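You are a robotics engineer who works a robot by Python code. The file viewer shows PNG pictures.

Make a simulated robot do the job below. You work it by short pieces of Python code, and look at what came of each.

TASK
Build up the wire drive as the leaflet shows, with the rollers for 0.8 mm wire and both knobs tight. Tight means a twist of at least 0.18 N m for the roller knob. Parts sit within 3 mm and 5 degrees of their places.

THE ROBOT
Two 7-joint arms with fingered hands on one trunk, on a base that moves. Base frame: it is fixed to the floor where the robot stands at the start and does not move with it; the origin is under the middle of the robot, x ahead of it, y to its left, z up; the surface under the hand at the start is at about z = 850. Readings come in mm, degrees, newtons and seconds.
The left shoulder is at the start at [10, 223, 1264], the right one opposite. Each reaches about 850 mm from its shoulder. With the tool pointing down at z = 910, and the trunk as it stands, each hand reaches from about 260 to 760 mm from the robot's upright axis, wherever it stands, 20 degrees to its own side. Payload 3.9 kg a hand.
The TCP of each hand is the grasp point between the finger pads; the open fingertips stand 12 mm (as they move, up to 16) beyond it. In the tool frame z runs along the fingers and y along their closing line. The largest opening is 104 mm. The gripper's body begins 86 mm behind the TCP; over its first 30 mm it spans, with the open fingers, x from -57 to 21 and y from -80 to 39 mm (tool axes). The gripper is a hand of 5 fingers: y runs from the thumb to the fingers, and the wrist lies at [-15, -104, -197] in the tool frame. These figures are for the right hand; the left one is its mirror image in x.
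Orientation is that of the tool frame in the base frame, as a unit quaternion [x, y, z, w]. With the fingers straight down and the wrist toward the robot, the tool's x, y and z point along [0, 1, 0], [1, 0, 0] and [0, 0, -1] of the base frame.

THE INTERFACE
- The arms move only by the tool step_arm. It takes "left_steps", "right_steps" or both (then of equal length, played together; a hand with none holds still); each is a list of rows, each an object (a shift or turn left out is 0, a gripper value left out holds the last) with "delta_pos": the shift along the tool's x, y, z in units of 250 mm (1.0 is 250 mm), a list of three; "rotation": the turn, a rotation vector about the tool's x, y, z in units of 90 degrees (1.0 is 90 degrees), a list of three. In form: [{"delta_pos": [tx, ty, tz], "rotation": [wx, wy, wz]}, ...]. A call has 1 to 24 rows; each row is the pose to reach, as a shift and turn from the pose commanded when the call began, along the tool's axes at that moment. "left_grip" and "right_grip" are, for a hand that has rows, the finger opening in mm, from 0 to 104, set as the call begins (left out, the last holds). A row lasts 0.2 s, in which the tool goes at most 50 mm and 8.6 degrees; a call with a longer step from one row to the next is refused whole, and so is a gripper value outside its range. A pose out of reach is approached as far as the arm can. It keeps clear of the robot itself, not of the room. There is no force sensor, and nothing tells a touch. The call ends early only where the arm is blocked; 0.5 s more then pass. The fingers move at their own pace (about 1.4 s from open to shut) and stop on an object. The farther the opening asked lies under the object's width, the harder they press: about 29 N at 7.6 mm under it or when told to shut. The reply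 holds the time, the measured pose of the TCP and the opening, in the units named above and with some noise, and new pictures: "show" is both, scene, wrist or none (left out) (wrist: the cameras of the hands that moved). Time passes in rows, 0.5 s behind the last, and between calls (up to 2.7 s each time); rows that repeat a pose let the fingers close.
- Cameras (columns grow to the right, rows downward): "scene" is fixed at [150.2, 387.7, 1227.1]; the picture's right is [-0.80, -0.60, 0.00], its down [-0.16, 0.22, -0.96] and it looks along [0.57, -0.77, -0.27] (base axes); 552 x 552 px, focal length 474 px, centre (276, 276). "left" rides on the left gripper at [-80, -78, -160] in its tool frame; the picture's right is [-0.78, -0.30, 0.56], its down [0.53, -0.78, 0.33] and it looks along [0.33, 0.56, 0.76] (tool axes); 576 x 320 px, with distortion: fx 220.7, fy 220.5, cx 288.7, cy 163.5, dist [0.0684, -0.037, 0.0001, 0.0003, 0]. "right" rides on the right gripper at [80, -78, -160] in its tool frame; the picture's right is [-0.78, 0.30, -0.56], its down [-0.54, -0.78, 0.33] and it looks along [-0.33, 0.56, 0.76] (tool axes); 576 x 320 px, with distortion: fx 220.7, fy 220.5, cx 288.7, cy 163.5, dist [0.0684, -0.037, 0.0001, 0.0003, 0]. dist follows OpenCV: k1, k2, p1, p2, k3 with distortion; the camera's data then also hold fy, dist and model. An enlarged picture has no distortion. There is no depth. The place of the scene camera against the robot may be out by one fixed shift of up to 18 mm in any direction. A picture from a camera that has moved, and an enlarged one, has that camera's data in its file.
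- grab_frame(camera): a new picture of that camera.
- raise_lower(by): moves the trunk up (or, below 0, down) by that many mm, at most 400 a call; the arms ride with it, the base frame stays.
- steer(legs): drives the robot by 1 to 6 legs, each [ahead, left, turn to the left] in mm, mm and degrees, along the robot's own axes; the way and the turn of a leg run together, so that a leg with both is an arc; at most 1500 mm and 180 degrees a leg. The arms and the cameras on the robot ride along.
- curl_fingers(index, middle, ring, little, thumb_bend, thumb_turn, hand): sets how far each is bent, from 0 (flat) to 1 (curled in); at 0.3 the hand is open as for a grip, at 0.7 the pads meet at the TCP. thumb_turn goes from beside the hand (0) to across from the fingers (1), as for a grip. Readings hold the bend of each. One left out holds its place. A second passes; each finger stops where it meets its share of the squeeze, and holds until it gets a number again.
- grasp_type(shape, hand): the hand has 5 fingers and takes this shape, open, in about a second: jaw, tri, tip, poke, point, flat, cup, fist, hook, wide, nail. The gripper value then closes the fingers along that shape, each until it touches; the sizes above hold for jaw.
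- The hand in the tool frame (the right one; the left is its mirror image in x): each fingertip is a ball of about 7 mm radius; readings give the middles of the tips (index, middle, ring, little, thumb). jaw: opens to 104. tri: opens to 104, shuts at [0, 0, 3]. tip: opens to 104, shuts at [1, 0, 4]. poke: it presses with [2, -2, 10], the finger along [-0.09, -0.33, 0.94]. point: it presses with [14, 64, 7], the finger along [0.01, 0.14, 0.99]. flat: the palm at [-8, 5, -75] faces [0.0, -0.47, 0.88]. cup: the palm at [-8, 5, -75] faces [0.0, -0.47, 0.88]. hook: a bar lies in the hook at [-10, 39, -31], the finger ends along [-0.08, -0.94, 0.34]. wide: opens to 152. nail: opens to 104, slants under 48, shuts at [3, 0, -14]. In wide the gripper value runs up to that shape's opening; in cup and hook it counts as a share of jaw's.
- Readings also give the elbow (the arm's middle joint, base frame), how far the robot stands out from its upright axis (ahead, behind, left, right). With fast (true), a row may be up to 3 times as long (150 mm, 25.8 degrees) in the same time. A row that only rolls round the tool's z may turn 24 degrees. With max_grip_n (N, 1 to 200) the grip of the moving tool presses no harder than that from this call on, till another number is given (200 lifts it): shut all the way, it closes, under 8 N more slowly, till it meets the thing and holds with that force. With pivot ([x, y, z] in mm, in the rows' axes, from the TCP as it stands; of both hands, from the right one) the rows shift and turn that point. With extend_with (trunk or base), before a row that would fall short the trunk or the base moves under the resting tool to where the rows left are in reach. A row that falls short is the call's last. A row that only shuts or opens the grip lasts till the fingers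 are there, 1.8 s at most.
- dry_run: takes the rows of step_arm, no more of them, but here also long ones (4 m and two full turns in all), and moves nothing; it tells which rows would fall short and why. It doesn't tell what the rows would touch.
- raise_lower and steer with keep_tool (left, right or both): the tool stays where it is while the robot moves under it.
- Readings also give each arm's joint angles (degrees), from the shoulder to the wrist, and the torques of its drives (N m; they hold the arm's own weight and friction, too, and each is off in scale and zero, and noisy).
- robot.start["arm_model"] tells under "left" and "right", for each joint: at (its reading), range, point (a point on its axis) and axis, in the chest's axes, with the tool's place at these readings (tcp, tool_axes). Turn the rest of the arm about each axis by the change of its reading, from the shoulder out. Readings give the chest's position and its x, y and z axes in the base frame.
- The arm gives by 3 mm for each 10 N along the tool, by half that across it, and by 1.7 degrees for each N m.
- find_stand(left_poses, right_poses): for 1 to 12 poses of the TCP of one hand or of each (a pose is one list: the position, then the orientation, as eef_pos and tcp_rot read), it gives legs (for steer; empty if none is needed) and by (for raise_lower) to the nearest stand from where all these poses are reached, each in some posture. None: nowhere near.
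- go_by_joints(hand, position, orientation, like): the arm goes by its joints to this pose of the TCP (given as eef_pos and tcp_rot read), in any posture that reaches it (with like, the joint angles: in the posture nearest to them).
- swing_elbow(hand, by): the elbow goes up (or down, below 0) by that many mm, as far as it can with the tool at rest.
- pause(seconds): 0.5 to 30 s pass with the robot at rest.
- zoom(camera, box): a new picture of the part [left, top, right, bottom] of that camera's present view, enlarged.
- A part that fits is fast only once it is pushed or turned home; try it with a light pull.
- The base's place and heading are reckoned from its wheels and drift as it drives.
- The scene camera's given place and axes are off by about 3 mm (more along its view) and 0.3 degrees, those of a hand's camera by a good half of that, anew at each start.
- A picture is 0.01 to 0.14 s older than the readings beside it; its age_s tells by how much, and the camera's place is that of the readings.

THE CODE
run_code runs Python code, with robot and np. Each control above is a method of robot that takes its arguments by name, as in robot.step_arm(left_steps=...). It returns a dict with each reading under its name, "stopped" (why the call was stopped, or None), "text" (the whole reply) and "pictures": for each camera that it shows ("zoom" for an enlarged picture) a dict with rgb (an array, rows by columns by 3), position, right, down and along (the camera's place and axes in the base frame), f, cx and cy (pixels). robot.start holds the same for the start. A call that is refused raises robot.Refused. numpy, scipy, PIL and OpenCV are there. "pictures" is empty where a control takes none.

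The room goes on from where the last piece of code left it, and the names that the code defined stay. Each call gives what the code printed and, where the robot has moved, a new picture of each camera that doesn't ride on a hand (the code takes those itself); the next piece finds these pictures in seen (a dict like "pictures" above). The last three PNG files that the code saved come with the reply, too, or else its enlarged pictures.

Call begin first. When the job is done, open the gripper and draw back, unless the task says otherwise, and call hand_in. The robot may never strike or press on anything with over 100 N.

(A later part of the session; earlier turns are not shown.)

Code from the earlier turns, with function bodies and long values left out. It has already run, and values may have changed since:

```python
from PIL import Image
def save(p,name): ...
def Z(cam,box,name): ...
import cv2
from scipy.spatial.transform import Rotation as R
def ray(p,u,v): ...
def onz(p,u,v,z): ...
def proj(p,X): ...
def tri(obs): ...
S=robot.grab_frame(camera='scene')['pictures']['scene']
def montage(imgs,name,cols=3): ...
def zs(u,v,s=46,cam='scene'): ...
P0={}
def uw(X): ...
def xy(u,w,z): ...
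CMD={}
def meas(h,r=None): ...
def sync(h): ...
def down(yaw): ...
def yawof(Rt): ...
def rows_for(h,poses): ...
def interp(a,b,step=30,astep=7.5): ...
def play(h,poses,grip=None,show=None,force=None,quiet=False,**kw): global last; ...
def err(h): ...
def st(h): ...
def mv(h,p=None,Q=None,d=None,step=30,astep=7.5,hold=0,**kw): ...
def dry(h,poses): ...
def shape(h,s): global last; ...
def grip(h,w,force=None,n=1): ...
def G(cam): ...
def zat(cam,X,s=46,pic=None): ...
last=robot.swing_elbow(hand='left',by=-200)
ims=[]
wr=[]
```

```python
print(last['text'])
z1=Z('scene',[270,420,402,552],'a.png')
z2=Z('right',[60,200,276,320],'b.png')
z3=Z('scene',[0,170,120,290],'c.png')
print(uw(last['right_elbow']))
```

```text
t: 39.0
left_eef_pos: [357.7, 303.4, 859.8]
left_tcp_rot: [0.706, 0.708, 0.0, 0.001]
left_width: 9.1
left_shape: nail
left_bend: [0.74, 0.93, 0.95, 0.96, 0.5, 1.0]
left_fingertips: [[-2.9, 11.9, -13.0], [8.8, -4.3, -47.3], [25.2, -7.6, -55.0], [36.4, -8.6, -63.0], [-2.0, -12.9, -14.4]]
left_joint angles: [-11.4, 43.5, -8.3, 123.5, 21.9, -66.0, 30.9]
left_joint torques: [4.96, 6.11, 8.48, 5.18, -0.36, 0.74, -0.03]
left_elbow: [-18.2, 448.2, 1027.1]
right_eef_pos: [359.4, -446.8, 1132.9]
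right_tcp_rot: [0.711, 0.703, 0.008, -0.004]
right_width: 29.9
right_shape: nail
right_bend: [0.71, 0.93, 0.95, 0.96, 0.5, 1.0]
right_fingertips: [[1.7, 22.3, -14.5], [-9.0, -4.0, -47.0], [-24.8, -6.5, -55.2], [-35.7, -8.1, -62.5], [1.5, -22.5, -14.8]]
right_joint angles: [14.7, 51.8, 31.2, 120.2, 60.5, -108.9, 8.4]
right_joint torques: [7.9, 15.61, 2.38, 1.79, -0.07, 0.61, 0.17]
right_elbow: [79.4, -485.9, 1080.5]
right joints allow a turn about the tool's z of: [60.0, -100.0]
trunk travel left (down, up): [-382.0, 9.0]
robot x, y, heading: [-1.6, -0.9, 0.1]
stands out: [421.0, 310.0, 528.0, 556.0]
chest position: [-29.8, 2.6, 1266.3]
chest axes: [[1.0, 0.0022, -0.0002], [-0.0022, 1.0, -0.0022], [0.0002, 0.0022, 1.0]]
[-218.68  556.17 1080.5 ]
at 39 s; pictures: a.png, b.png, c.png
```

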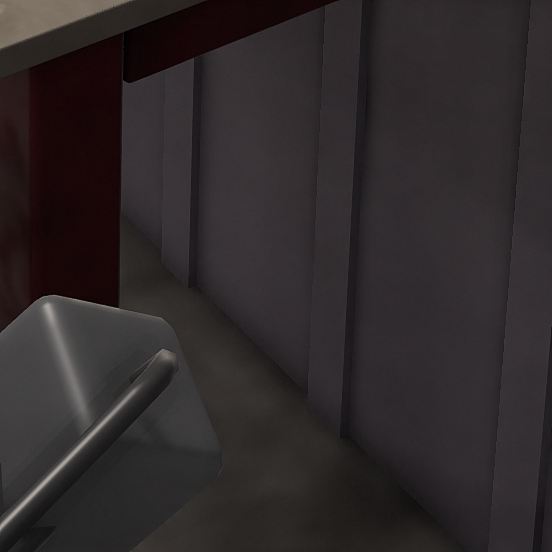

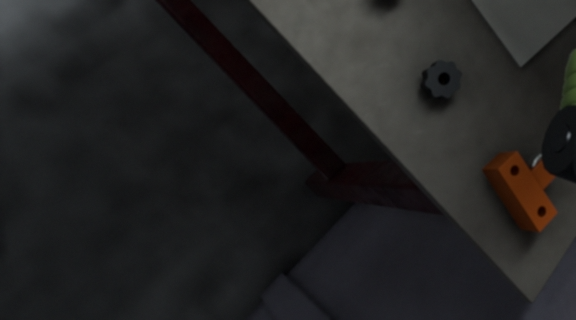

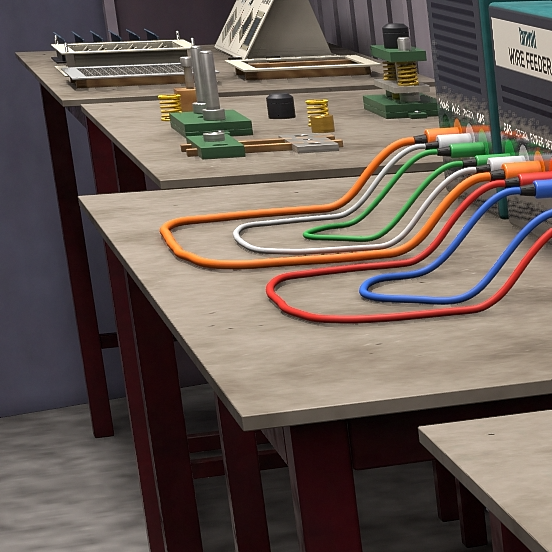

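```python
for px in [(190,287),(341,437),(308,395),(460,543),(197,286)]: print(uw(onz(z1,*px,0)))
for px in [(356,205),(288,276),(262,296)]: print(uw(onz(z2,*px,0)))
# arm model
AM=robot.start['arm_model']
def fk(h,q,r=None,full=False):
    r=r or last; m=AM[h]
    Rc=R.identity(); t=np.zeros(3); pts=[]
    for i in range(7):
        p=Rc.apply(m['point'][i])+t; a=Rc.apply(m['axis'][i]); a/=np.linalg.norm(a); pts.append(p)
        Ri=R.from_rotvec(a*np.radians(q[i]-m['at'][i]))
        Rc=Ri*Rc; t=Ri.apply(t-p)+p
    Cx=np.array(r['chest axes']).T; cp=np.array(r['chest position'])
    tcp=Cx@(Rc.apply(m['tcp'])+t)+cp
    Rt=R.from_matrix(Cx@Rc.as_matrix()@np.array(m['tool_axes']).T)
    if full: return tcp,Rt,np.array([Cx@p+cp for p in pts])
    return tcp,Rt
p,Q,pts=fk('right',last['right_joint angles'],full=True)
print(p,Q.as_quat()); print(np.array([uw(x) for x in pts]))
print(uw([0,0,0]))
```

```text
[684.67 611.22   0.  ]
[485.12 612.1    0.  ]
[533.12 618.3    0.  ]
[360.34 620.4    0.  ]
[682.41 617.17   0.  ]
[ 75.84 623.72   0.  ]
[-65.39 623.84   0.  ]
[-107.27  615.52    0.  ]
[ 357.36 -445.57 1135.81] [ 0.71  0.7   0.01 -0.  ]
[[-407.68  267.73 1267.52]
 [-382.1   332.36 1267.88]
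 [-339.22  398.77 1209.44]
 [-223.36  554.17 1085.3 ]
 [-163.02  535.72 1161.35]
 [ -67.83  471.08 1331.83]
 [ -36.73  458.6  1288.17]]
[-470.35  133.01    0.  ]
at 39 s; pictures: none, as the robot has not moved
```

```python
class Stop(Exception): pass
_play=play
def play(h,poses,**kw):
    ok=_play(h,poses,**kw)
    if not ok: raise Stop(last['stopped'])
    return ok
last=robot.swing_elbow(hand='right',by=-50); print(last['stopped'],uw(last['right_elbow']),last['right_joint angles'],last['right_joint torques']); st('right')
```

```text
None [-213.18  543.37 1076.1 ] [17.2, 49.2, 31.3, 120.2, 58.1, -111.8, 6.7] [8.57, 12.56, 1.9, 1.7, -0.05, 0.62, 0.22]
right t 39.9 pos [ 357.8 -450.2 1133.9] yaw -0.7 err [-1.7 -3.3  1.1] aerr [0.08 0.08 0.  ] w 29.9
at 40 s; pictures: scene
```

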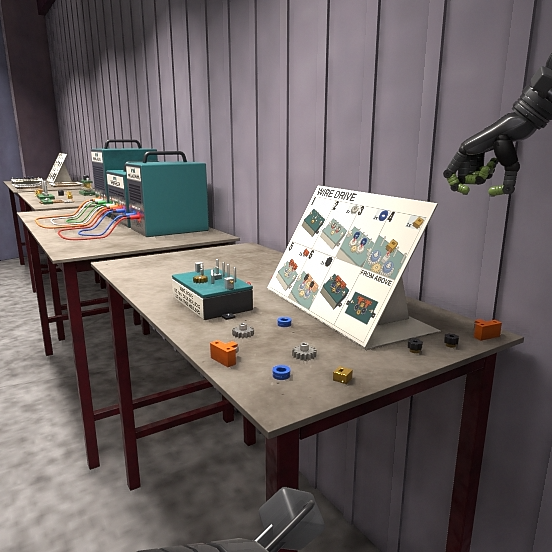

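```python
def drive(legs):
    global last
    last=robot.steer(legs=legs); print(last['stopped'],last['robot x, y, heading'],last['stands out']); sync('left'); sync('right')
drive([[66,168,0]])
print({k:v for k,v in last['pictures']['scene'].items() if k!='rgb'})
b=P0['b']
for px in [(281,328),(399,302),(240,308)]: print(uw(onz(b,*px,850)))
for z in (880,882,884):
  print(z,[uw(onz(b,*px,z)) for px in [(288,246),(407,219),(253,226),(290,231),(366,215)]])
st('right')
save(G('right'),'a.png')
```

```text
None [65.6, 169.3, -0.0] [421.0, 310.0, 525.0, 551.0]
{'position': array([ 150.2,  387.7, 1227.1]), 'right': array([-0.8, -0.6,  0. ]), 'down': array([-0.16,  0.22, -0.96]), 'along': array([ 0.57, -0.77, -0.27]), 'f': 473.5, 'cx': 276.0, 'cy': 276.0, 'age_s': 0.097}
[ 41.89 512.44 850.  ]
[ 34.41 564.74 850.  ]
[ 59.38 515.33 850.  ]
880 [array([ 40.67, 508.63, 880.  ]), array([ 34.57, 562.89, 880.  ]), array([ 57.64, 514.24, 880.  ]), array([ 48.44, 520.66, 880.  ]), array([ 43.96, 554.66, 880.  ])]
882 [array([ 37.71, 504.07, 882.  ]), array([ 31.65, 558.02, 882.  ]), array([ 54.59, 509.65, 882.  ]), array([ 45.44, 516.03, 882.  ]), array([ 40.99, 549.83, 882.  ])]
884 [array([ 34.75, 499.51, 884.  ]), array([ 28.73, 553.15, 884.  ]), array([ 51.53, 505.06, 884.  ]), array([ 42.44, 511.4 , 884.  ]), array([ 38.01, 545.01, 884.  ])]
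right t 42.1 pos [ 421.3 -282.3 1133.8] yaw -0.8 err [0. 0. 0.] aerr [0. 0. 0.] w 29.9
at 42 s; pictures: scene, a.png
```

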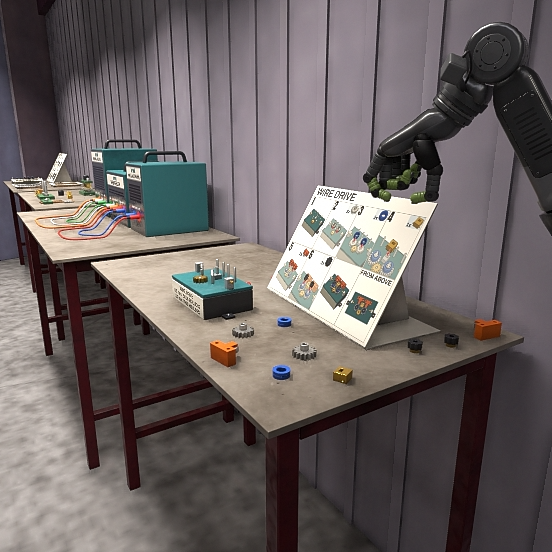

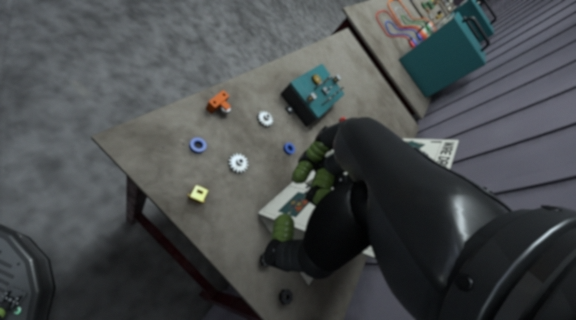

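```python
def elb(h='right'): print('elbow uw',uw(last[h+'_elbow']),last[h+'_joint angles'])
shape('right','tri'); grip('right',60)
mv('right',xy(10,150,1100),down(-10)); elb()
mv('right',xy(60,120,1000),down(-21.4)); elb()
V=[]
def snap(h='right',store=True):
    global last
    r=robot.grab_frame(camera=h); p=r['pictures'][h]; 
    if h+'_eef_pos' in r: last=r
    p['tcp']=meas(h); return p
p=snap(); save(p,'a.png'); V.append(p)
print(last['text'][:300])
```

```text
tri 91.1 [0.32, 0.34, 0.95, 0.96, 0.37, 0.98] [[7.4, 58.7, 3.3], [-8.8, 54.3, 4.1], [-25.5, -6.1, -55.0], [-35.5, -7.3, -61.3], [1.7, -57.3, 1.8]]
grip 60 -> 60.3 [0.47, 0.47, 0.95, 0.96, 0.47, 1.0] [[8.2, 36.3, 3.8], [-9.1, 38.4, 3.9], [-25.5, -6.1, -55.0], [-36.2, -8.1, -61.5], [-0.4, -37.8, 3.1]]
right t 46.6 pos [ 442.5 -189.8 1099.5] yaw -10.1 err [ 1.67  1.76 -0.5 ] aerr [-0.18 -0.15 -0.07] w 60.3
elbow uw [-210.11  388.83 1115.  ] [18.7, 58.5, 5.0, 131.6, 52.3, -101.9, 39.6]
right t 48.0 pos [ 500.6 -177.5  995.9] yaw -21.3 err [ 2.26  4.43 -4.1 ] aerr [-0.16  0.03  0.05] w 60.3
elbow uw [-211.77  347.15 1065.4 ] [18.8, 48.4, -12.3, 120.9, 28.9, -94.2, 47.3]
t: 48.0
left_eef_pos: [424.0, 470.3, 859.9]
left_tcp_rot: [0.707, 0.708, 0.001, 0.0]
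left_width: 9.1
left_shape: nail
left_bend: [0.74, 0.93, 0.95, 0.96, 0.5, 1.0]
left_fingertips: [[-2.9, 11.9, -13.0], [8.8, -4.3, -47.3], [25.2, -7.6, -55.0], [36.4, -8.6, -63.0], [-2.0, -12.9, -14.4]]
left_joint an
at 48 s; pictures: scene, a.png
```

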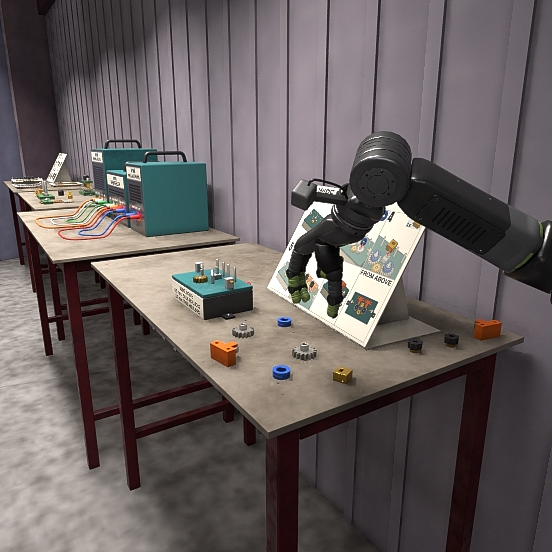

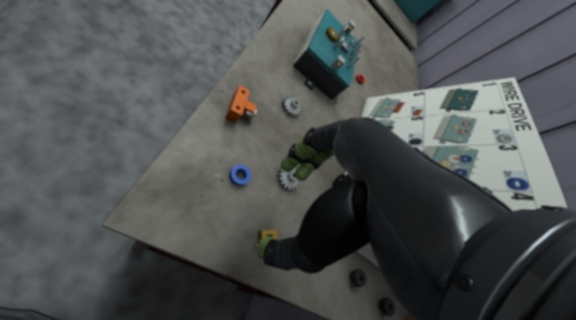

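```python
for i in range(2):
    last=robot.pause(seconds=1); st('right')
for d in [(0,0,0),(1,0,0),(1,0,0),(1,0,0),(-1,0,0),(-1,0,0),(-1,0,0),(0,1,0),(0,1,0),(0,-1,0),(0,-1,0),(0,0,1),(0,0,1),(0,0,1),(0,0,-1),(0,0,-1),(0,0,-1),(0,0,-20),(0,0,20)]:
    print(d,end=' '); mv('right',d=d)
```

```text
right t 49.0 pos [ 500.6 -177.6  996.3] yaw -21.2 err [ 2.26  4.33 -3.7 ] aerr [-0.09 -0.06  0.21] w 60.3
right t 50.0 pos [ 500.6 -177.6  996.3] yaw -21.2 err [ 2.26  4.33 -3.7 ] aerr [-0.09 -0.06  0.21] w 60.3
(0, 0, 0) right t 50.2 pos [ 500.6 -177.6  996.3] yaw -21.2 err [ 2.26  4.33 -3.7 ] aerr [-0.09 -0.06  0.21] w 60.3
(1, 0, 0) right t 50.7 pos [ 502.1 -178.8  998.3] yaw -21.2 err [ 2.76  3.13 -1.7 ] aerr [-0.09 -0.06  0.21] w 60.3
(1, 0, 0) right t 51.2 pos [ 502.2 -180.4  999.8] yaw -21.2 err [ 1.86  1.53 -0.2 ] aerr [-0.09 -0.06  0.21] w 60.3
(1, 0, 0) right t 51.7 pos [ 503.5 -179.9  998.8] yaw -21.2 err [ 2.16  2.03 -1.2 ] aerr [-0.12 -0.22  0.21] w 60.3
(-1, 0, 0) right t 52.0 pos [ 503.6 -179.9  998.9] yaw -21.2 err [ 3.26  2.03 -1.1 ] aerr [-0.09 -0.06  0.21] w 60.3
(-1, 0, 0) right t 52.5 pos [ 501.5 -179.2 1000.9] yaw -21.2 err [2.16 2.73 0.9 ] aerr [-0.09 -0.06  0.21] w 60.3
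(-1, 0, 0) right t 52.8 pos [ 500.9 -179.9 1000.9] yaw -21.2 err [2.56 2.03 0.9 ] aerr [-0.09 -0.06  0.21] w 60.3
(0, 1, 0) right t 53.3 pos [ 500.4 -178.9 1000.3] yaw -21.2 err [2.06 2.03 0.3 ] aerr [-0.12 -0.22  0.21] w 60.3
(0, 1, 0) right t 53.7 pos [ 500.1 -179.9 1000.6] yaw -21.2 err [1.76 0.03 0.6 ] aerr [-0.12 -0.22  0.21] w 60.3
(0, -1, 0) right t 53.9 pos [ 500.  -179.9 1000.5] yaw -21.2 err [1.66 1.03 0.5 ] aerr [-0.12 -0.22  0.21] w 60.3
(0, -1, 0) right t 54.3 pos [ 499.6 -178.5 1000.4] yaw -21.2 err [1.26 3.43 0.4 ] aerr [-0.09 -0.06  0.21] w 60.3
(0, 0, 1) right t 54.8 pos [ 499.4 -180.9 1000.7] yaw -21.2 err [ 1.06  1.03 -0.3 ] aerr [-0.09 -0.06  0.21] w 60.3
(0, 0, 1) right t 55.2 pos [ 499.5 -181.  1000.9] yaw -21.2 err [ 1.16  0.93 -1.1 ] aerr [-0.09 -0.06  0.21] w 60.3
(0, 0, 1) right t 55.7 pos [ 501.  -179.8 1003.5] yaw -21.2 err [2.66 2.13 0.5 ] aerr [-0.09 -0.06  0.21] w 60.3
(0, 0, -1) right t 56.1 pos [ 500.7 -179.7 1003. ] yaw -21.2 err [2.36 2.23 1.  ] aerr [-0.09 -0.06  0.21] w 60.3
(0, 0, -1) right t 56.6 pos [ 500.7 -180.4 1001.9] yaw -21.2 err [2.36 1.53 0.9 ] aerr [-0.09 -0.06  0.21] w 60.3
(0, 0, -1) right t 57.0 pos [ 501.  -180.8  999. ] yaw -21.2 err [ 2.66  1.13 -1.  ] aerr [-0.12 -0.22  0.21] w 60.3
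(0, 0, -20) right t 57.7 pos [ 501.6 -181.1  980. ] yaw -21.2 err [3.26 0.83 0.  ] aerr [-0.12 -0.22  0.21] w 60.3
(0, 0, 20) right t 58.3 pos [ 499.2 -179.4 1000.2] yaw -21.2 err [0.86 2.53 0.2 ] aerr [-0.12 -0.22  0.21] w 60.3
at 58 s; pictures: scene
```

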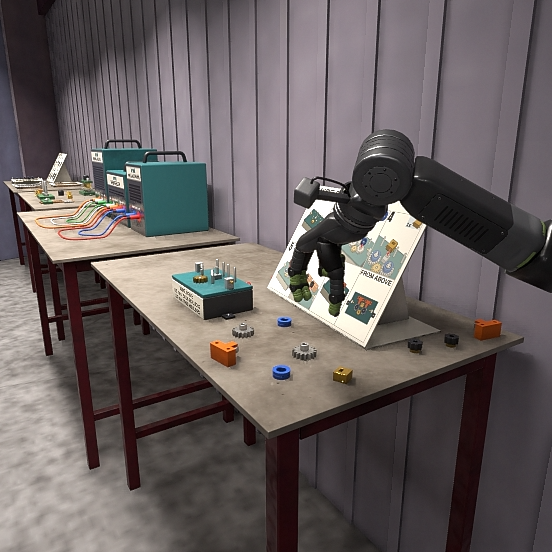

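```python
def rebias(h,b): CMD[h]=(CMD[h][0]+np.asarray(b,float),CMD[h][1])
rebias('right',[2.0,1.7,0])
def bluec(z):
    im=z['rgb'].astype(float); m=np.clip((im[...,2]-im[...,0]-15)/25,0,1)
    yy,xx=np.mgrid[:m.shape[0],:m.shape[1]]
    return (m*xx).sum()/m.sum(),(m*yy).sum()/m.sum()
Xr=np.array([570,-193,856.])
for d in [(0,0,0),(1,0,0),(1,0,0),(-1,0,0),(-1,0,0),(0,1,0),(0,1,0),(0,-1,0),(0,-1,0),(0,0,1),(0,0,1),(0,0,-1),(0,0,-1),(0,0,-20),(0,0,20)]:
    mv('right',d=d,quiet=True,hold=2)
    z=zat('right',Xr,48)
    c=bluec(z)
    print(d,meas('right')[0],err('right')[0],'cam',z['position'],'->',onz(z,*c,856))
save(z,'a.png')
```

```text
(0, 0, 0) [ 499.3 -179.7  999.9] [-1.04  0.53 -0.1 ] cam [ 456.2  -75.3 1158.3] -> [ 574.77 -188.21  856.  ]
(1, 0, 0) [ 500.2 -180.1  999.8] [-1.14  0.13 -0.2 ] cam [ 456.7  -74.8 1158.7] -> [ 574.78 -188.2   856.  ]
(1, 0, 0) [ 502.7 -179.6  999.6] [ 0.36  0.63 -0.4 ] cam [ 457.9  -74.9 1160.2] -> [ 574.73 -188.23  856.  ]
(-1, 0, 0) [ 500.3 -179.5 1001.2] [-1.04  0.73  1.2 ] cam [ 457.4  -75.9 1159.5] -> [ 574.27 -188.26  856.  ]
(-1, 0, 0) [ 500.7 -180.5  998.6] [ 0.36 -0.27 -1.4 ] cam [ 455.8  -75.7 1158.7] -> [ 573.61 -188.88  856.  ]
(0, 1, 0) [ 500.7 -178.4 1001.5] [0.36 0.83 1.5 ] cam [ 455.7  -74.7 1159.4] -> [ 573.77 -189.15  856.  ]
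(0, 1, 0) [ 500.5 -178.6 1001.1] [ 0.16 -0.37  1.1 ] cam [ 455.4  -74.9 1159. ] -> [ 573.89 -189.29  856.  ]
(0, -1, 0) [ 500.1 -180.3 1000.5] [-0.24 -1.07  0.5 ] cam [ 456.2  -76.2 1157.9] -> [ 573.45 -189.56  856.  ]
(0, -1, 0) [ 500.3 -181.7 1000.2] [-0.04 -1.47  0.2 ] cam [ 455.3  -77.1 1159. ] -> [ 573.34 -189.29  856.  ]
(0, 0, 1) [ 500.  -179.7  999.8] [-0.34  0.53 -1.2 ] cam [ 456.8  -76.5 1159.3] -> [ 574.17 -188.82  856.  ]
(0, 0, 1) [ 500.6 -180.2 1001.8] [ 0.26  0.03 -0.2 ] cam [ 456.4  -76.2 1159.9] -> [ 573.68 -188.63  856.  ]
(0, 0, -1) [ 499.8 -180.7  999.7] [-0.54 -0.47 -1.3 ] cam [ 457.1  -75.2 1159.9] -> [ 574.04 -187.91  856.  ]
(0, 0, -1) [ 499.6 -180.8  999.2] [-0.74 -0.57 -0.8 ] cam [ 456.8  -75.4 1159.4] -> [ 574.16 -188.01  856.  ]
(0, 0, -20) [ 499.7 -178.7  979.2] [-0.64  1.53 -0.8 ] cam [ 455.8  -76.6 1138.4] -> [ 574.68 -189.77  856.  ]
(0, 0, 20) [ 498.9 -180.7 1000.5] [-1.44 -0.47  0.5 ] cam [ 455.1  -74.9 1158.6] -> [ 574.37 -187.76  856.  ]
at 69 s; pictures: scene, a.png
```

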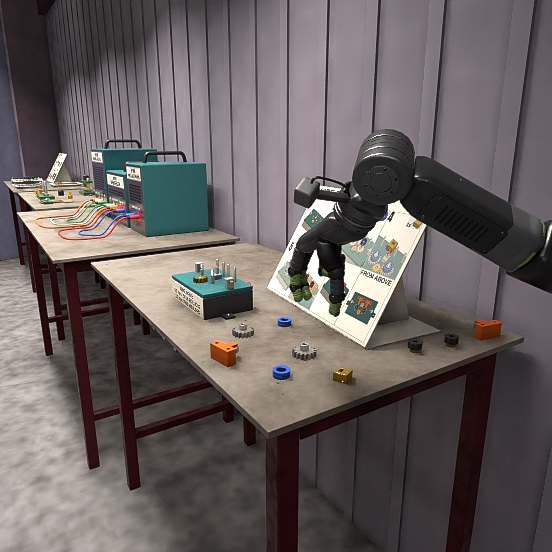

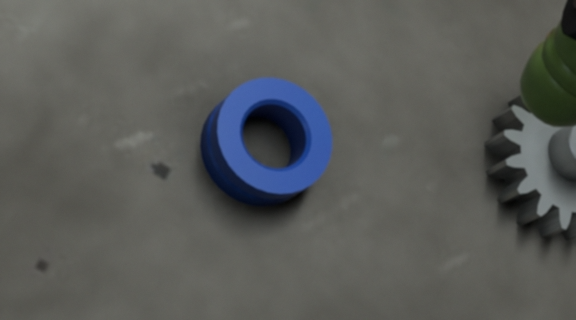

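```python
def gray(z): return cv2.cvtColor(np.asarray(z['rgb']).astype(np.uint8),cv2.COLOR_RGB2GRAY).astype(np.float32)
def match(a,b,box,m=40):
    x0,y0,x1,y1=box; T=a[y0:y1,x0:x1]; X0=max(0,x0-m);Y0=max(0,y0-m); I=b[Y0:y1+m,X0:x1+m]
    r=cv2.matchTemplate(I,T,cv2.TM_CCOEFF_NORMED); _,mx,_,(x,y)=cv2.minMaxLoc(r)
    def sub(a,b,c): return 0.5*(a-c)/(a-2*b+c) if (a-2*b+c)!=0 else 0
    dx=sub(r[y,x-1],r[y,x],r[y,x+1]) if 0<x<r.shape[1]-1 else 0; dy=sub(r[y-1,x],r[y,x],r[y+1,x]) if 0<y<r.shape[0]-1 else 0
    return np.array([X0+x+dx-x0,Y0+y+dy-y0]),mx
bx=[275,235,367,327]
z0=Z('scene',bx,'a.png'); g0=gray(z0)
sr=np.array(S['right']); dist=(CMD['right'][0]-S['position'])@S['along']; k=dist/z0['f']; print(k)
tot=np.zeros(2)
for a,b in [(0,0),(.5,0),(.5,0),(.5,0),(.5,0),(-.5,0),(-.5,0),(-.5,0),(-.5,0),(0,.5),(0,.5),(0,.5),(0,.5),(0,-.5),(0,-.5),(0,-.5),(0,-.5),(5,0),(-5,0),(-5,0),(5,0),(0,5),(0,-5)]:
    mv('right',d=a*sr+b*np.array(S['down']),quiet=True,hold=2); tot+=(a,b)
    z=robot.zoom(camera='scene',box=bx)['pictures']['zoom']
    s,mx=match(g0,gray(z),(300,330,385,440))
    print(tot,s*k,round(mx,2))
```

```text
0.24695923388489843
[0. 0.] [-0.46 -0.58] 0.99
[0.5 0. ] [-0.5  -0.65] 0.98
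[1. 0.] [ 0.02 -0.03] 0.99
[1.5 0. ] [0.26 0.29] 0.99
[2. 0.] [0.76 0.93] 0.98
[1.5 0. ] [0.76 0.93] 0.98
[1. 0.] [0.76 0.92] 0.98
[0.5 0. ] [-0.19 -0.32] 0.98
[0. 0.] [-0.2  -0.32] 0.98
[0.  0.5] [-0.45 -0.59] 0.98
[0. 1.] [-0.76 -0.92] 0.98
[0.  1.5] [-0.24 -0.28] 0.98
[0. 2.] [-0.77 -0.93] 0.96
[0.  1.5] [-0.78 -0.93] 0.96
[0. 1.] [-0.77 -0.93] 0.96
[0.  0.5] [-0.77 -0.91] 0.99
[0. 0.] [-0.72 -0.97] 0.99
[5. 0.] [2.96 3.74] 0.93
[0. 0.] [-0.27 -0.28] 0.99
[-5.  0.] [-5.67 -0.09] 0.89
[0. 0.] [ 0.02 -0.02] 0.98
[0. 5.] [0.98 1.27] 0.95
[0. 0.] [0.25 0.29] 0.98
at 85 s; pictures: scene, a.png
```

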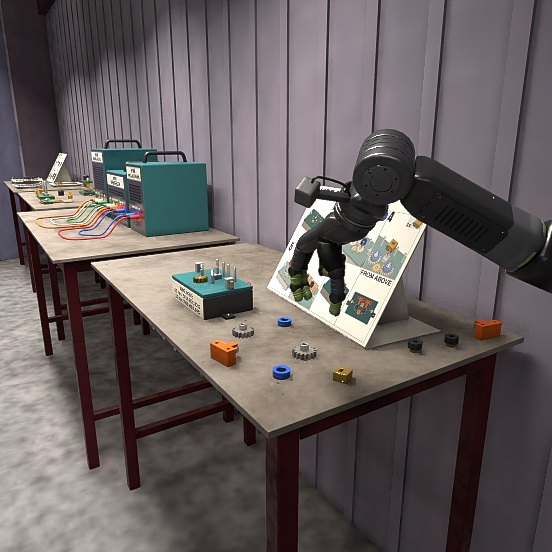

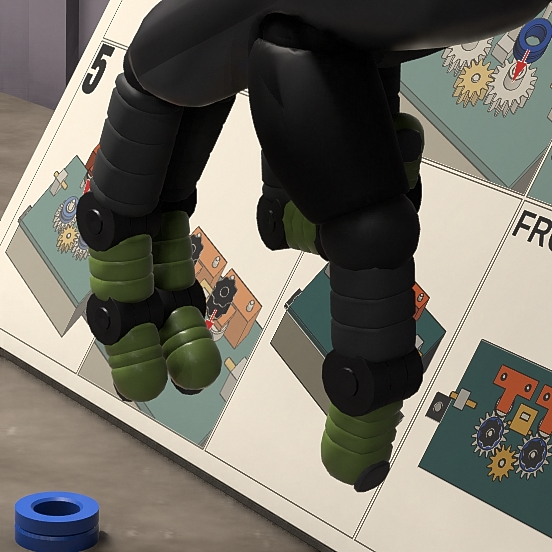

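```python
z0=robot.zoom(camera='scene',box=bx)['pictures']['zoom']; g0=np.minimum(gray(z0),70)
tot=np.zeros(2)
for a,b in [(0,0),(.5,0),(.5,0),(.5,0),(.5,0),(-.5,0),(-.5,0),(-.5,0),(-.5,0),(0,.5),(0,.5),(0,.5),(0,.5),(0,-.5),(0,-.5),(0,-.5),(0,-.5),(5,0),(-5,0),(-5,0),(5,0),(0,5),(0,-5)]:
    mv('right',d=a*sr+b*np.array(S['down']),quiet=True,hold=2); tot+=(a,b)
    z=robot.zoom(camera='scene',box=bx)['pictures']['zoom']
    s,mx=match(g0,np.minimum(gray(z),70),(335,355,392,455))
    print(tot,s*k,round(mx,2))
save(z,'a.png')
```

```text
[0. 0.] [0.19 0.2 ] 0.99
[0.5 0. ] [-0.61 -0.22] 0.99
[1. 0.] [-0.61 -0.25] 0.99
[1.5 0. ] [-0.32  0.08] 0.99
[2. 0.] [ 1.42 -0.67] 0.99
[1.5 0. ] [ 1.33 -0.7 ] 0.98
[1. 0.] [ 0.17 -1.14] 0.99
[0.5 0. ] [-0.44 -0.72] 0.99
[0. 0.] [-1.05 -0.73] 0.99
[0.  0.5] [-0.77 -0.25] 0.99
[0. 1.] [-0.79  0.59] 0.99
[0.  1.5] [-1.19  0.9 ] 0.98
[0. 2.] [-0.93  1.42] 0.99
[0.  1.5] [-0.89  1.43] 0.99
[0. 1.] [-1.68  1.  ] 0.99
[0.  0.5] [-1.68  0.97] 0.99
[0. 0.] [-1.94 -0.08] 0.99
[5. 0.] [ 4.22 -0.53] 0.99
[0. 0.] [-1.21  0.17] 0.99
[-5.  0.] [-6.23 -0.7 ] 0.99
[0. 0.] [-1.05 -1.54] 0.98
[0. 5.] [-1.07  4.5 ] 0.99
[0. 0.] [-1.47 -0.77] 0.99
at 102 s; pictures: scene, a.png
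```

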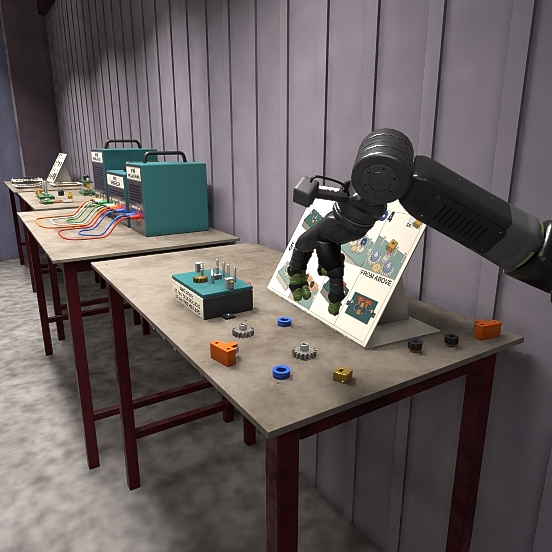

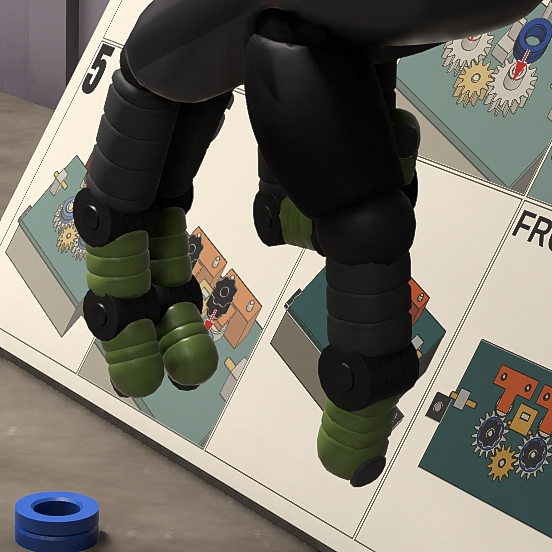

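```python
from scipy.ndimage import map_coordinates, gaussian_filter
from scipy.optimize import least_squares
from PIL import ImageDraw
def samp(im,uv): 
    return np.stack([map_coordinates(im[...,c],[uv[...,1],uv[...,0]],order=1,mode='nearest') for c in range(im.shape[2])],-1)
def fitcirc(p,c,r,m=2.0,ang=None,fixr=False,pol=0,it=3,sig=1.0,n=72):
    # horizontal circle at height c[2]; pol=+1: brighter outside, -1: darker outside, 0: any
    im=gaussian_filter(np.asarray(p['rgb']).astype(float),(sig,sig,0)); c=np.array(c,float)
    A=np.radians(np.linspace(0,360,n,endpoint=False) if ang is None else np.asarray(ang))
    D=np.c_[np.cos(A),np.sin(A),0*A]
    for k in range(it):
        t=np.linspace(-m,m,41)
        X=c+D[:,None,:]*(r+t)[None,:,None]
        uv=proj(p,X.reshape(-1,3)).reshape(len(A),len(t),2)
        v=samp(im,uv); g=np.gradient(v,axis=1)
        s=np.linalg.norm(g,axis=2) if pol==0 else pol*g.sum(2)
        j=s[:,1:-1].argmax(1)+1; ii=np.arange(len(A))
        a,b,cc=s[ii,j-1],s[ii,j],s[ii,j+1]; off=np.clip(0.5*(a-cc)/np.minimum(a-2*b+cc,-1e-9),-1,1)
        tt=t[j]+off*(t[1]-t[0]); P=c+D*(r+tt)[:,None]; w=np.sqrt(np.clip(b/np.percentile(b,75),0,1))
        if fixr:
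            so=least_squares(lambda x:w*(np.linalg.norm(P[:,:2]-x,axis=1)-r),c[:2],loss='cauchy',f_scale=0.15); c[:2]=so.x
        else:
            so=least_squares(lambda x:w*(np.linalg.norm(P[:,:2]-x[:2],axis=1)-x[2]),[c[0],c[1],r],loss='cauchy',f_scale=0.15); c[:2]=so.x[:2]; r=so.x[2]
        m=max(m*0.55,0.6)
    return c,r,np.median(np.abs(so.fun))
def circ(c,r,n=48):
    A=np.linspace(0,2*np.pi,n+1); return np.asarray(c)+r*np.c_[np.cos(A),np.sin(A),0*A]
def ov(p,curves=(),pts=(),s=1,gain=1.0,crop=None):
    im=np.clip(np.asarray(p['rgb']).astype(float)*gain,0,255).astype(np.uint8)
    if s!=1: im=cv2.resize(im,None,fx=s,fy=s,interpolation=cv2.INTER_CUBIC)
    im=np.ascontiguousarray(im); cols=[(255,0,0),(0,255,0),(255,255,0),(0,255,255),(255,0,255),(255,255,255)]
    for k,C in enumerate(curves):
        uv=(proj(p,C)+0.5)*s-0.5
        cv2.polylines(im,[np.round(uv*16).astype(np.int32)],False,cols[k%6],1,cv2.LINE_AA,4)
    for k,X in enumerate(pts):
        u,v=(proj(p,X)+0.5)*s-0.5
        if abs(u)<5000 and abs(v)<5000: cv2.drawMarker(im,(int(round(u)),int(round(v))),cols[k%6],cv2.MARKER_CROSS,9,1)
    return im
def tips(h):
    p,Q=meas(h); return p+Q.apply(np.array(last[h+'_fingertips']))
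def zw(h,X,s=48):
    global last
    z=zat(h,X,s); z['cmd']=CMD[h]; z['tcp']=meas(h); return z
CAL=[];ims=[]
Xr=np.array([574,-188.7,862.])
for yaw,off,zz in [(-21,(-40,-30),960),(-60,(-40,-30),950),(-95,(-40,-30),950),(-60,(-50,-60),1000),(20,(-40,-30),960),(50,(-40,-30),960),(10,(-60,0),1000),(-21,(-30,-30),920)]:
    Q=down(yaw); p=Xr+Q.apply([off[0],off[1],0]); p[2]=zz
    mv('right',p,Q,hold=2); elb()
    z=zw('right',Xr); c0=onz(z,*bluec(z),856); c0[2]=862
    c,r,e=fitcirc(z,c0,14,2.5); print(c,r,e); CAL.append((z,c,r)); ims.append(ov(z,[circ(c,r)]))
montage(ims,'a.png',3)
```

```text
right t 103.1 pos [ 531.4 -215.2  958.9] yaw -21.2 err [-0.26  0.09 -1.1 ] aerr [-0.09 -0.06 -0.19] w 60.3
elbow uw [-211.62  346.45 1060.5 ] [17.7, 48.2, -12.4, 109.7, 28.4, -83.4, 42.2]
[ 573.05 -189.07  862.  ] 15.213191333462373 0.018986936882383065
right t 105.5 pos [ 524.5 -183.5  950. ] yaw -59.7 err [ 0.14 -0.78  0.  ] aerr [-0.08 -0.14  0.27] w 60.3
elbow uw [-191.24  264.08 1022.4 ] [25.2, 32.5, -19.8, 107.7, 2.3, -110.7, 72.1]
[ 572.81 -189.14  862.  ] 15.104329880618497 0.019202634629666118
right t 107.1 pos [ 536.8 -155.8  949.4] yaw -94.8 err [ 0.03 -0.47 -0.6 ] aerr [-0.23  0.01  0.19] w 60.3
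elbow uw [ -82.82  259.71 1170.3 ] [67.2, 42.4, -78.3, 91.1, 49.1, -115.1, 137.6]
[ 571.78 -190.66  862.  ] 15.181406861206382 0.01874148466780128
right t 108.6 pos [ 500.7 -162.2  999.9] yaw -59.7 err [ 0.   -0.46 -0.1 ] aerr [-0.08 -0.14  0.27] w 60.3
elbow uw [-114.69  338.53 1227.5 ] [77.5, 59.0, -87.9, 116.3, 47.0, -101.9, 115.2]
[ 573.23 -190.18  862.  ] 15.161330404412002 0.02120828225378979
right t 111.8 pos [ 557.1 -237.7  959.4] yaw 20.0 err [-2.39 -1.15 -0.6 ] aerr [ 0.03 -0.16  0.04] w 60.3
elbow uw [-167.47  404.63 1239.  ] [78.7, 73.8, -95.2, 92.1, 86.9, -36.9, -1.5]
[ 574.07 -187.83  862.  ] 15.188734708738325 0.019406859099938167
right t 113.5 pos [ 584.7 -237.2  959. ] yaw 50.0 err [-0.66  0.19 -1.  ] aerr [0.25 0.03 0.01] w 60.3
elbow uw [-131.21  361.04 1221.6 ] [73.8, 63.6, -85.3, 69.3, 118.1, -54.1, -57.4]
[ 573.42 -187.89  862.  ] 15.154741869530781 0.02102571799656866
right t 115.2 pos [ 583.1 -247.4 1001.1] yaw 9.7 err [-1.32  0.39  1.1 ] aerr [ 0.26 -0.22 -0.34] w 60.3
elbow uw [-162.2   395.35 1250.4 ] [85.3, 71.9, -95.7, 90.8, 80.3, -43.3, 13.5]
[ 572.73 -187.77  862.  ] 15.1156328125514 0.020327201836019777
right t 116.7 pos [ 534.3 -205.3  919.1] yaw -21.0 err [-0.94  0.66 -0.9 ] aerr [ 0.06 -0.09 -0.03] w 60.3
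elbow uw [-149.8   383.71 1227.3 ] [74.2, 69.0, -98.4, 107.1, 37.8, -57.0, 80.2]
[ 573.68 -188.9   862.  ] 15.10406984314858 0.015337078916336703
at 117 s; pictures: scene, a.png
```

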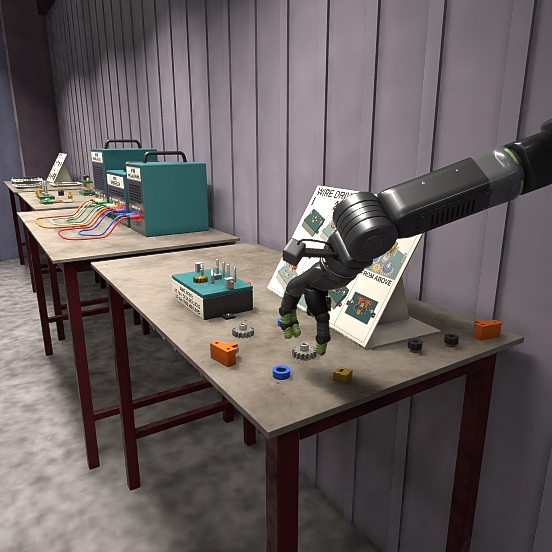

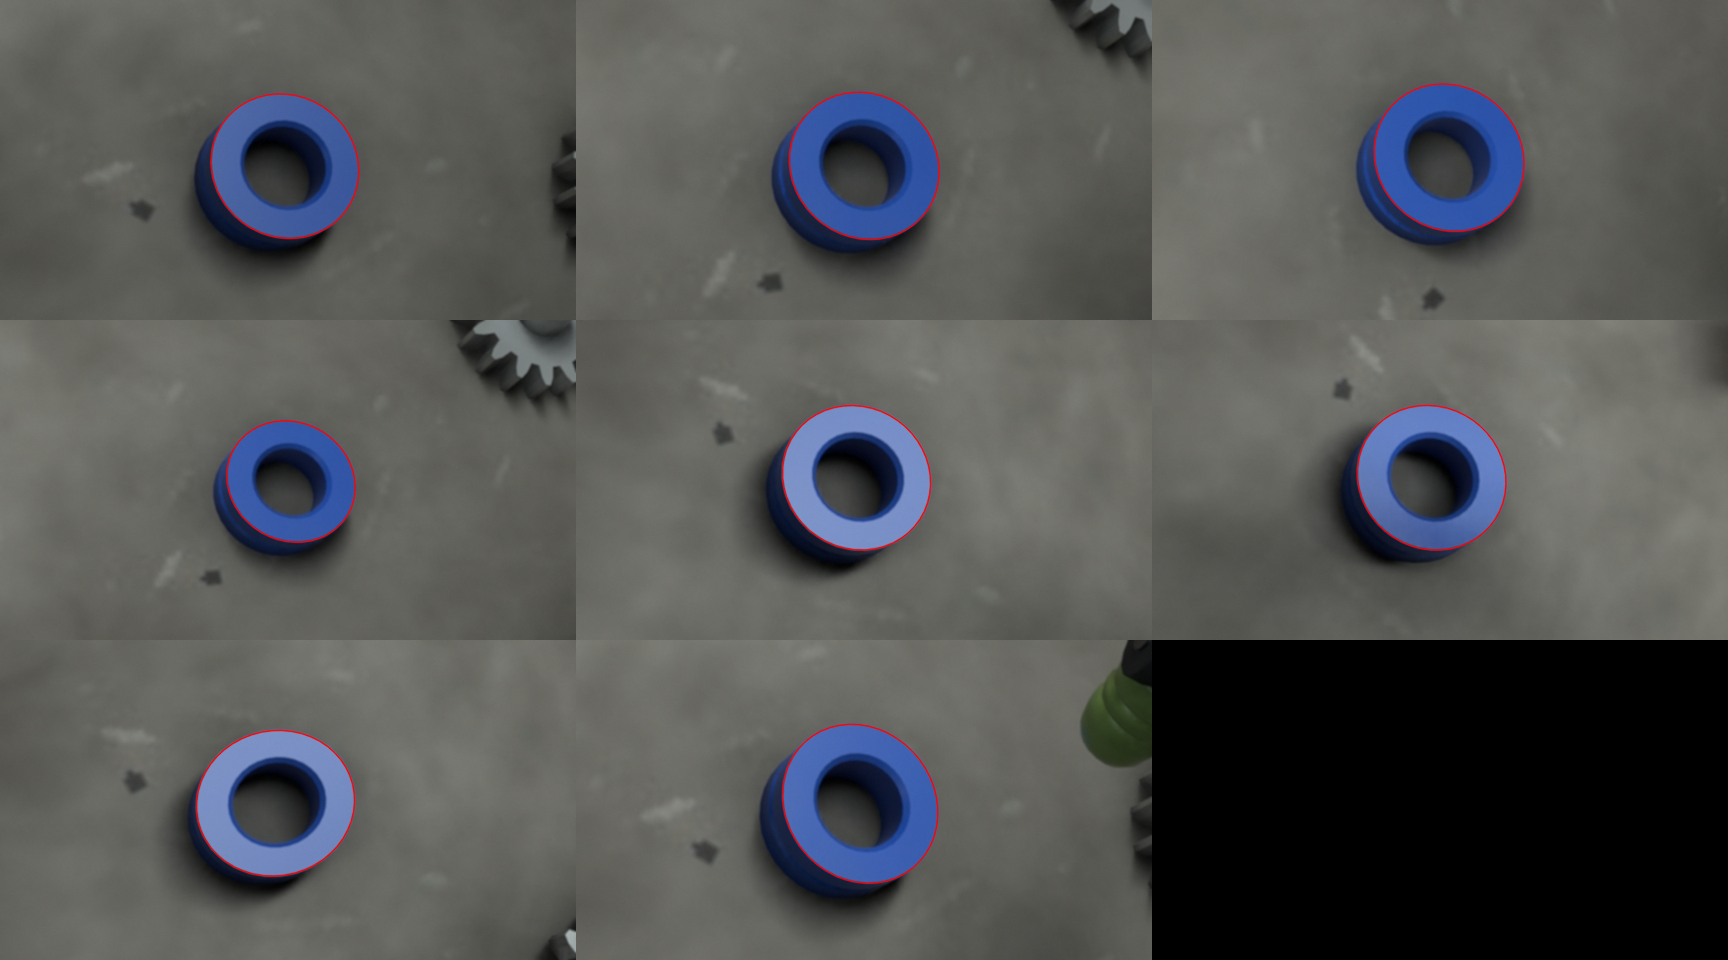

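```python
def f(x):
    out=[]
    for z,c,r in CAL:
        o=z['position']; Q=z['tcp'][1]
        X=o+(c-o)*x[5]/r   # point by scale
        X=X+Q.apply([x[3],x[4],0])
        out+=list((X-x[:3])*[1,1,0.7])
    return out
so=least_squares(lambda y:f(list(y)+[15.0]),[573,-189,864,0,0]); print(so.x,np.round(so.fun,1))
so2=least_squares(f,[573,-189,864,0,0,15]); print(so2.x)
zc=P0['c']
c0=onz(zc,75,303,862); c,r,e=fitcirc(zc,c0,15,2.5); print(c,r,e, zc['position']+(c-zc['position'])*15/r)
print(np.cross(so.x[:3]-S['position'],(c-S['position'])/np.linalg.norm(c-S['position'])))
mv('right',xy(30,200,1000),down(-55)); elb()
mv('right',xy(-10,330,1000),down(-60)); elb()
p=snap(); save(p,'b.png'); V.append(p)
Image.fromarray(ov(zc,[circ(c,r)])).save('a.png')
```

```text
[ 572.14 -188.54  864.62   -0.43   -0.35] [-0.8  0.3  0.7 -0.   0.3 -0.6 -0.2 -0.5  0.2  0.1 -0.1  0.4  0.3  0.2  0.4  0.4 -0.5 -0.  -0.3  0.3 -0.2  0.5 -0.  -0.8]
[ 572.13 -188.56  864.06   -0.36   -0.59   15.03]
[ 567.86 -191.23  862.  ] 14.939470132582175 0.05811281577475979 [ 569.55 -193.58  860.52]
[ 0.67  3.32 -4.49]
right t 118.3 pos [ 440.9 -244.1  999.1] yaw -54.8 err [-0.25  1.31 -0.9 ] aerr [-0.22 -0.07  0.17] w 60.3
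elbow uw [-191.49  424.17 1250.3 ] [77.9, 79.7, -91.2, 126.0, 44.1, -89.8, 105.3]
right t 119.9 pos [ 355.3 -353.5 1000.5] yaw -60.0 err [-1.06 -1.74  0.5 ] aerr [-0.02 -0.36  0.02] w 60.3
elbow uw [-317.2   473.91 1278.7 ] [76.2, 104.0, -92.8, 128.2, 43.9, -75.0, 95.3]
at 120 s; pictures: scene, b.png, a.png
```

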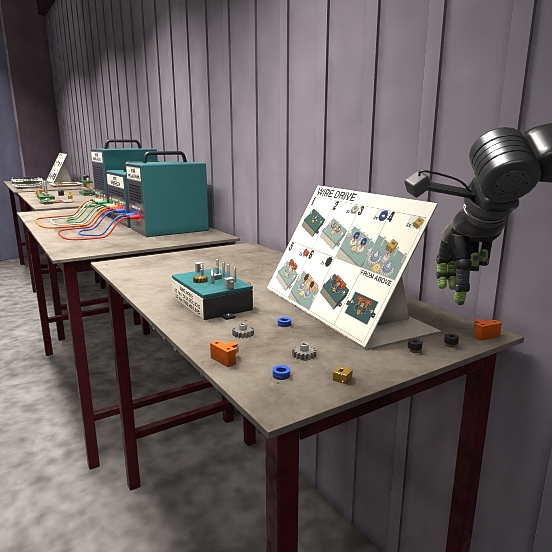

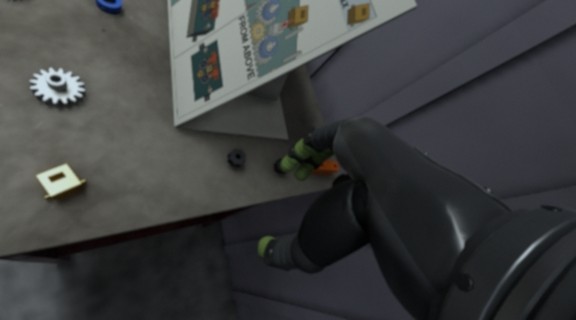

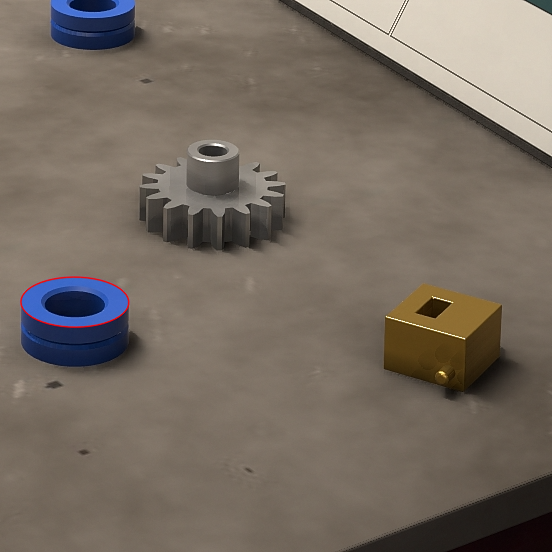

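```python
ZT=852.4
SOFF=np.array([2.6,5.0,4.0])
def sc(p): 
    q=dict(p); q['position']=np.array(p['position'])+SOFF; return q
Sc=sc(S)
X,e=tri([(Sc,364.5,347.5),(V[1],175,126)]); print('bottom',uw(X),e); LB=X
X,e=tri([(Sc,436.5,203),(V[1],416,6)]); print('top',uw(X),e); LT=X
print('far top',uw(tri([(Sc,316,185),(V[0],517,79)])[0]),'far bot',uw(onz(Sc,268,288,ZT+2)))
print('plate',uw(onz(Sc,440,331,ZT+3)),uw(onz(V[1],288,140,ZT+3)))
a=sc(P0['a'])
for z in (872,874,876): print(z,uw(onz(a,157,285,z)),uw(onz(a,376,252,z)))
mv('right',xy(20,400,960),down(-45)); elb()
p=snap(); save(p,'b.png'); V.append(p)
z1=zw('right',xy(85,368,870)); z2=zw('right',xy(68,450,870))
montage([ov(z1,gain=1.5),ov(z2,gain=1.5)],'a.png',2)
```

```text
bottom [134.6  286.44 857.33] [0.49 0.49]
top [ 114.28  426.21 1119.58] [1.15 1.15]
far top [ 441.6   397.12 1128.23] far bot [558.14 330.51 854.4 ]
plate [115.68 475.93 855.4 ] [115.18 475.37 855.4 ]
872 [ 80.27 361.98 872.  ] [ 61.27 440.99 872.  ]
874 [ 77.19 358.36 874.  ] [ 58.3  436.93 874.  ]
876 [ 74.12 354.74 876.  ] [ 55.33 432.87 876.  ]
right t 120.9 pos [ 357.7 -428.8  960. ] yaw -44.8 err [-0.97 -0.92  0.  ] aerr [ 0.26 -0.02  0.18] w 60.3
elbow uw [-332.59  479.32 1288.8 ] [71.0, 107.4, -96.6, 112.2, 46.4, -46.6, 73.3]
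at 121 s; pictures: scene, b.png, a.png
```

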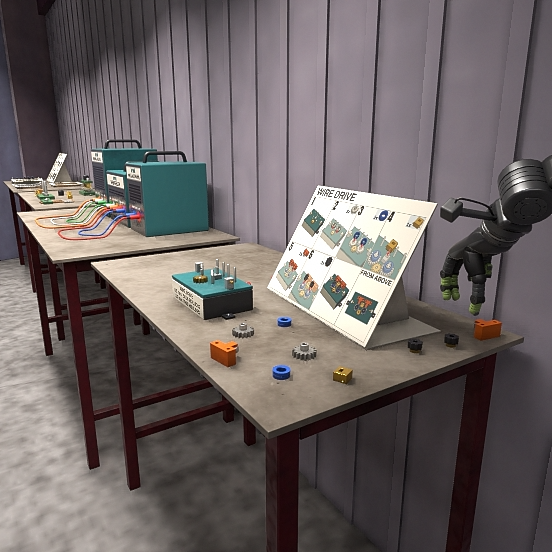

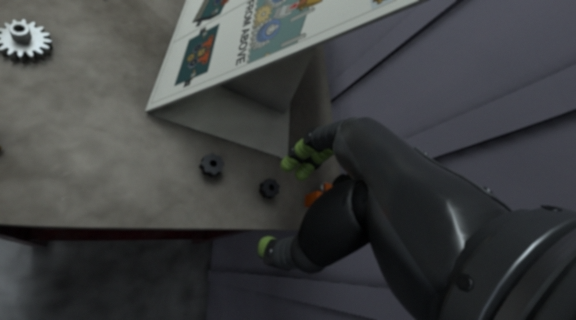

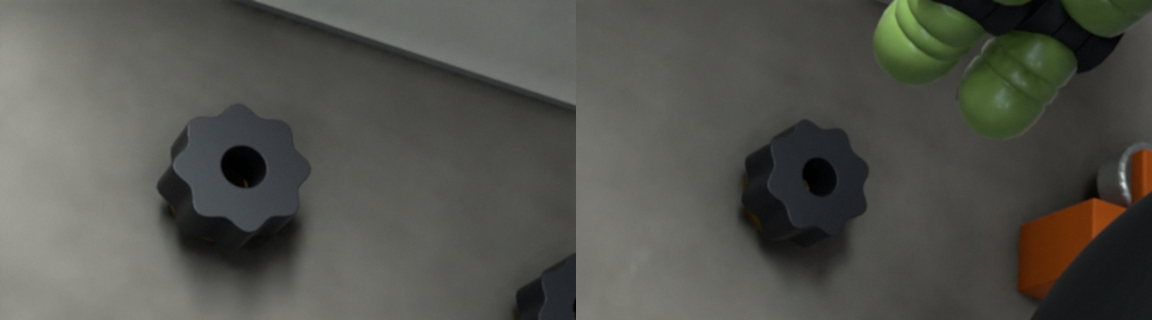

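```python
K=[]
for z,px,spx in [(z1,(243,166),(157.5,285)),(z2,(819-576,176),(376.5,252))]:
    X,e=tri([(z,*px),(a,*spx)]); c,r,ee=fitcirc(z,X,4.2,1.5,pol=1); print(X,e,uw(c),r,ee); K.append(c)
print([np.linalg.norm(onz(z1,*q,K[0][2])-K[0]) for q in [(238,104),(311,169),(172,164),(248,231),(263,119),(292,147)]])
for v in (269,285,301,341,357): print(v, [ (lambda o,d:(o+d*((K[0]-o)[:2]@d[:2]/(d[:2]@d[:2])))[2])(*ray(a,157,v))])
print([np.linalg.norm(onz(a,q,342,ZT)-onz(a,155,342,ZT)) for q in (123,186)])
# clearance model
LFB=onz(Sc,268,288,ZT+2); E1=LFB-LB; E2=LT-LB
def spheres(w=45,h='right'):
    y=w/2+7
    s=[((9,y,4),8),((-9,y,4),8),((0,-y,3),9),((9,y+14,-14),10),((-9,y+14,-14),10),((9,y+20,-38),12),((-9,y+20,-38),12),((8,30,-85),16),((-40,30,-85),16),((-28,25,-42),12),((-44,20,-50),12),((0,-y-14,-20),12),((5,-50,-70),22),((-15,-15,-115),42),((-15,-75,-165),48),((-15,-104,-197),55),((80,-78,-160),22),((88,-92,-180),28),((40,-95,-180),15)]
    return [(np.array([c[0]*(1 if h=='right' else -1),c[1],c[2]],float),r) for c,r in s]
def clear(p,Q,w=45,h='right'):
    dl=1e9;dw=1e9
    A=np.c_[E1,E2]
    gs=np.array([LB+a_*E1+b_*E2 for a_ in np.linspace(0,1,80) for b_ in np.linspace(0,1,60)])
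    for c,r in spheres(w,h):
        X=p+Q.apply(c); dl=min(dl,np.linalg.norm(gs-X,axis=1).min()-r); dw=min(dw,612-uw(X)[1]-r)
    return round(dl),round(dw)
for name,P in [('k1',K[0]),('k2',K[1]),('arm',xy(55,535,875))]:
    for th in (8,30,45,60,75,90):
        print(name,th,[clear(P+[0,0,dz],down(-21.4-th)) for dz in (-8,30,70)])
```

```text
[ 429.01 -412.29  873.14] [1.23 1.23] [ 80.77 359.14 873.14] 4.36486356181425 0.024512154883852943
[ 382.64 -477.69  873.13] [1.57 1.57] [ 61.59 436.55 873.13] 4.3044969889467515 0.06095634567887297
[np.float64(13.125074767804486), np.float64(13.481753980760756), np.float64(13.34500378160194), np.float64(13.20777214835976), np.float64(11.191874328382317), np.float64(10.944479033237766)]
269 [np.float64(878.0721958930447)]
285 [np.float64(872.7781264289333)]
301 [np.float64(867.4680951307491)]
341 [np.float64(854.1227582098784)]
357 [np.float64(848.7563486286126)]
[np.float64(9.985587579614647), np.float64(9.673537967751889)]
k1 8 [(7, 193), (-3, 193), (-8, 193)]
k1 30 [(16, 187), (1, 187), (-2, 187)]
k1 45 [(23, 187), (7, 187), (-2, 187)]
k1 60 [(23, 191), (14, 191), (3, 191)]
k1 75 [(21, 191), (22, 191), (10, 191)]
k1 90 [(18, 191), (20, 191), (18, 191)]
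k2 8 [(74, 116), (58, 116), (40, 116)]
k2 30 [(71, 110), (58, 110), (45, 110)]
k2 45 [(53, 110), (56, 110), (44, 110)]
k2 60 [(30, 113), (44, 113), (41, 113)]
k2 75 [(10, 113), (27, 113), (38, 113)]
k2 90 [(-5, 114), (13, 114), (32, 114)]
arm 8 [(120, 17), (113, 17), (106, 17)]
arm 30 [(74, 11), (69, 11), (66, 11)]
arm 45 [(41, 11), (37, 11), (37, 11)]
arm 60 [(12, 15), (4, 15), (5, 15)]
arm 75 [(4, 15), (-14, 15), (-22, 15)]
arm 90 [(18, 15), (0, 15), (-13, 15)]
at 121 s; pictures: none, as the robot has not moved
```

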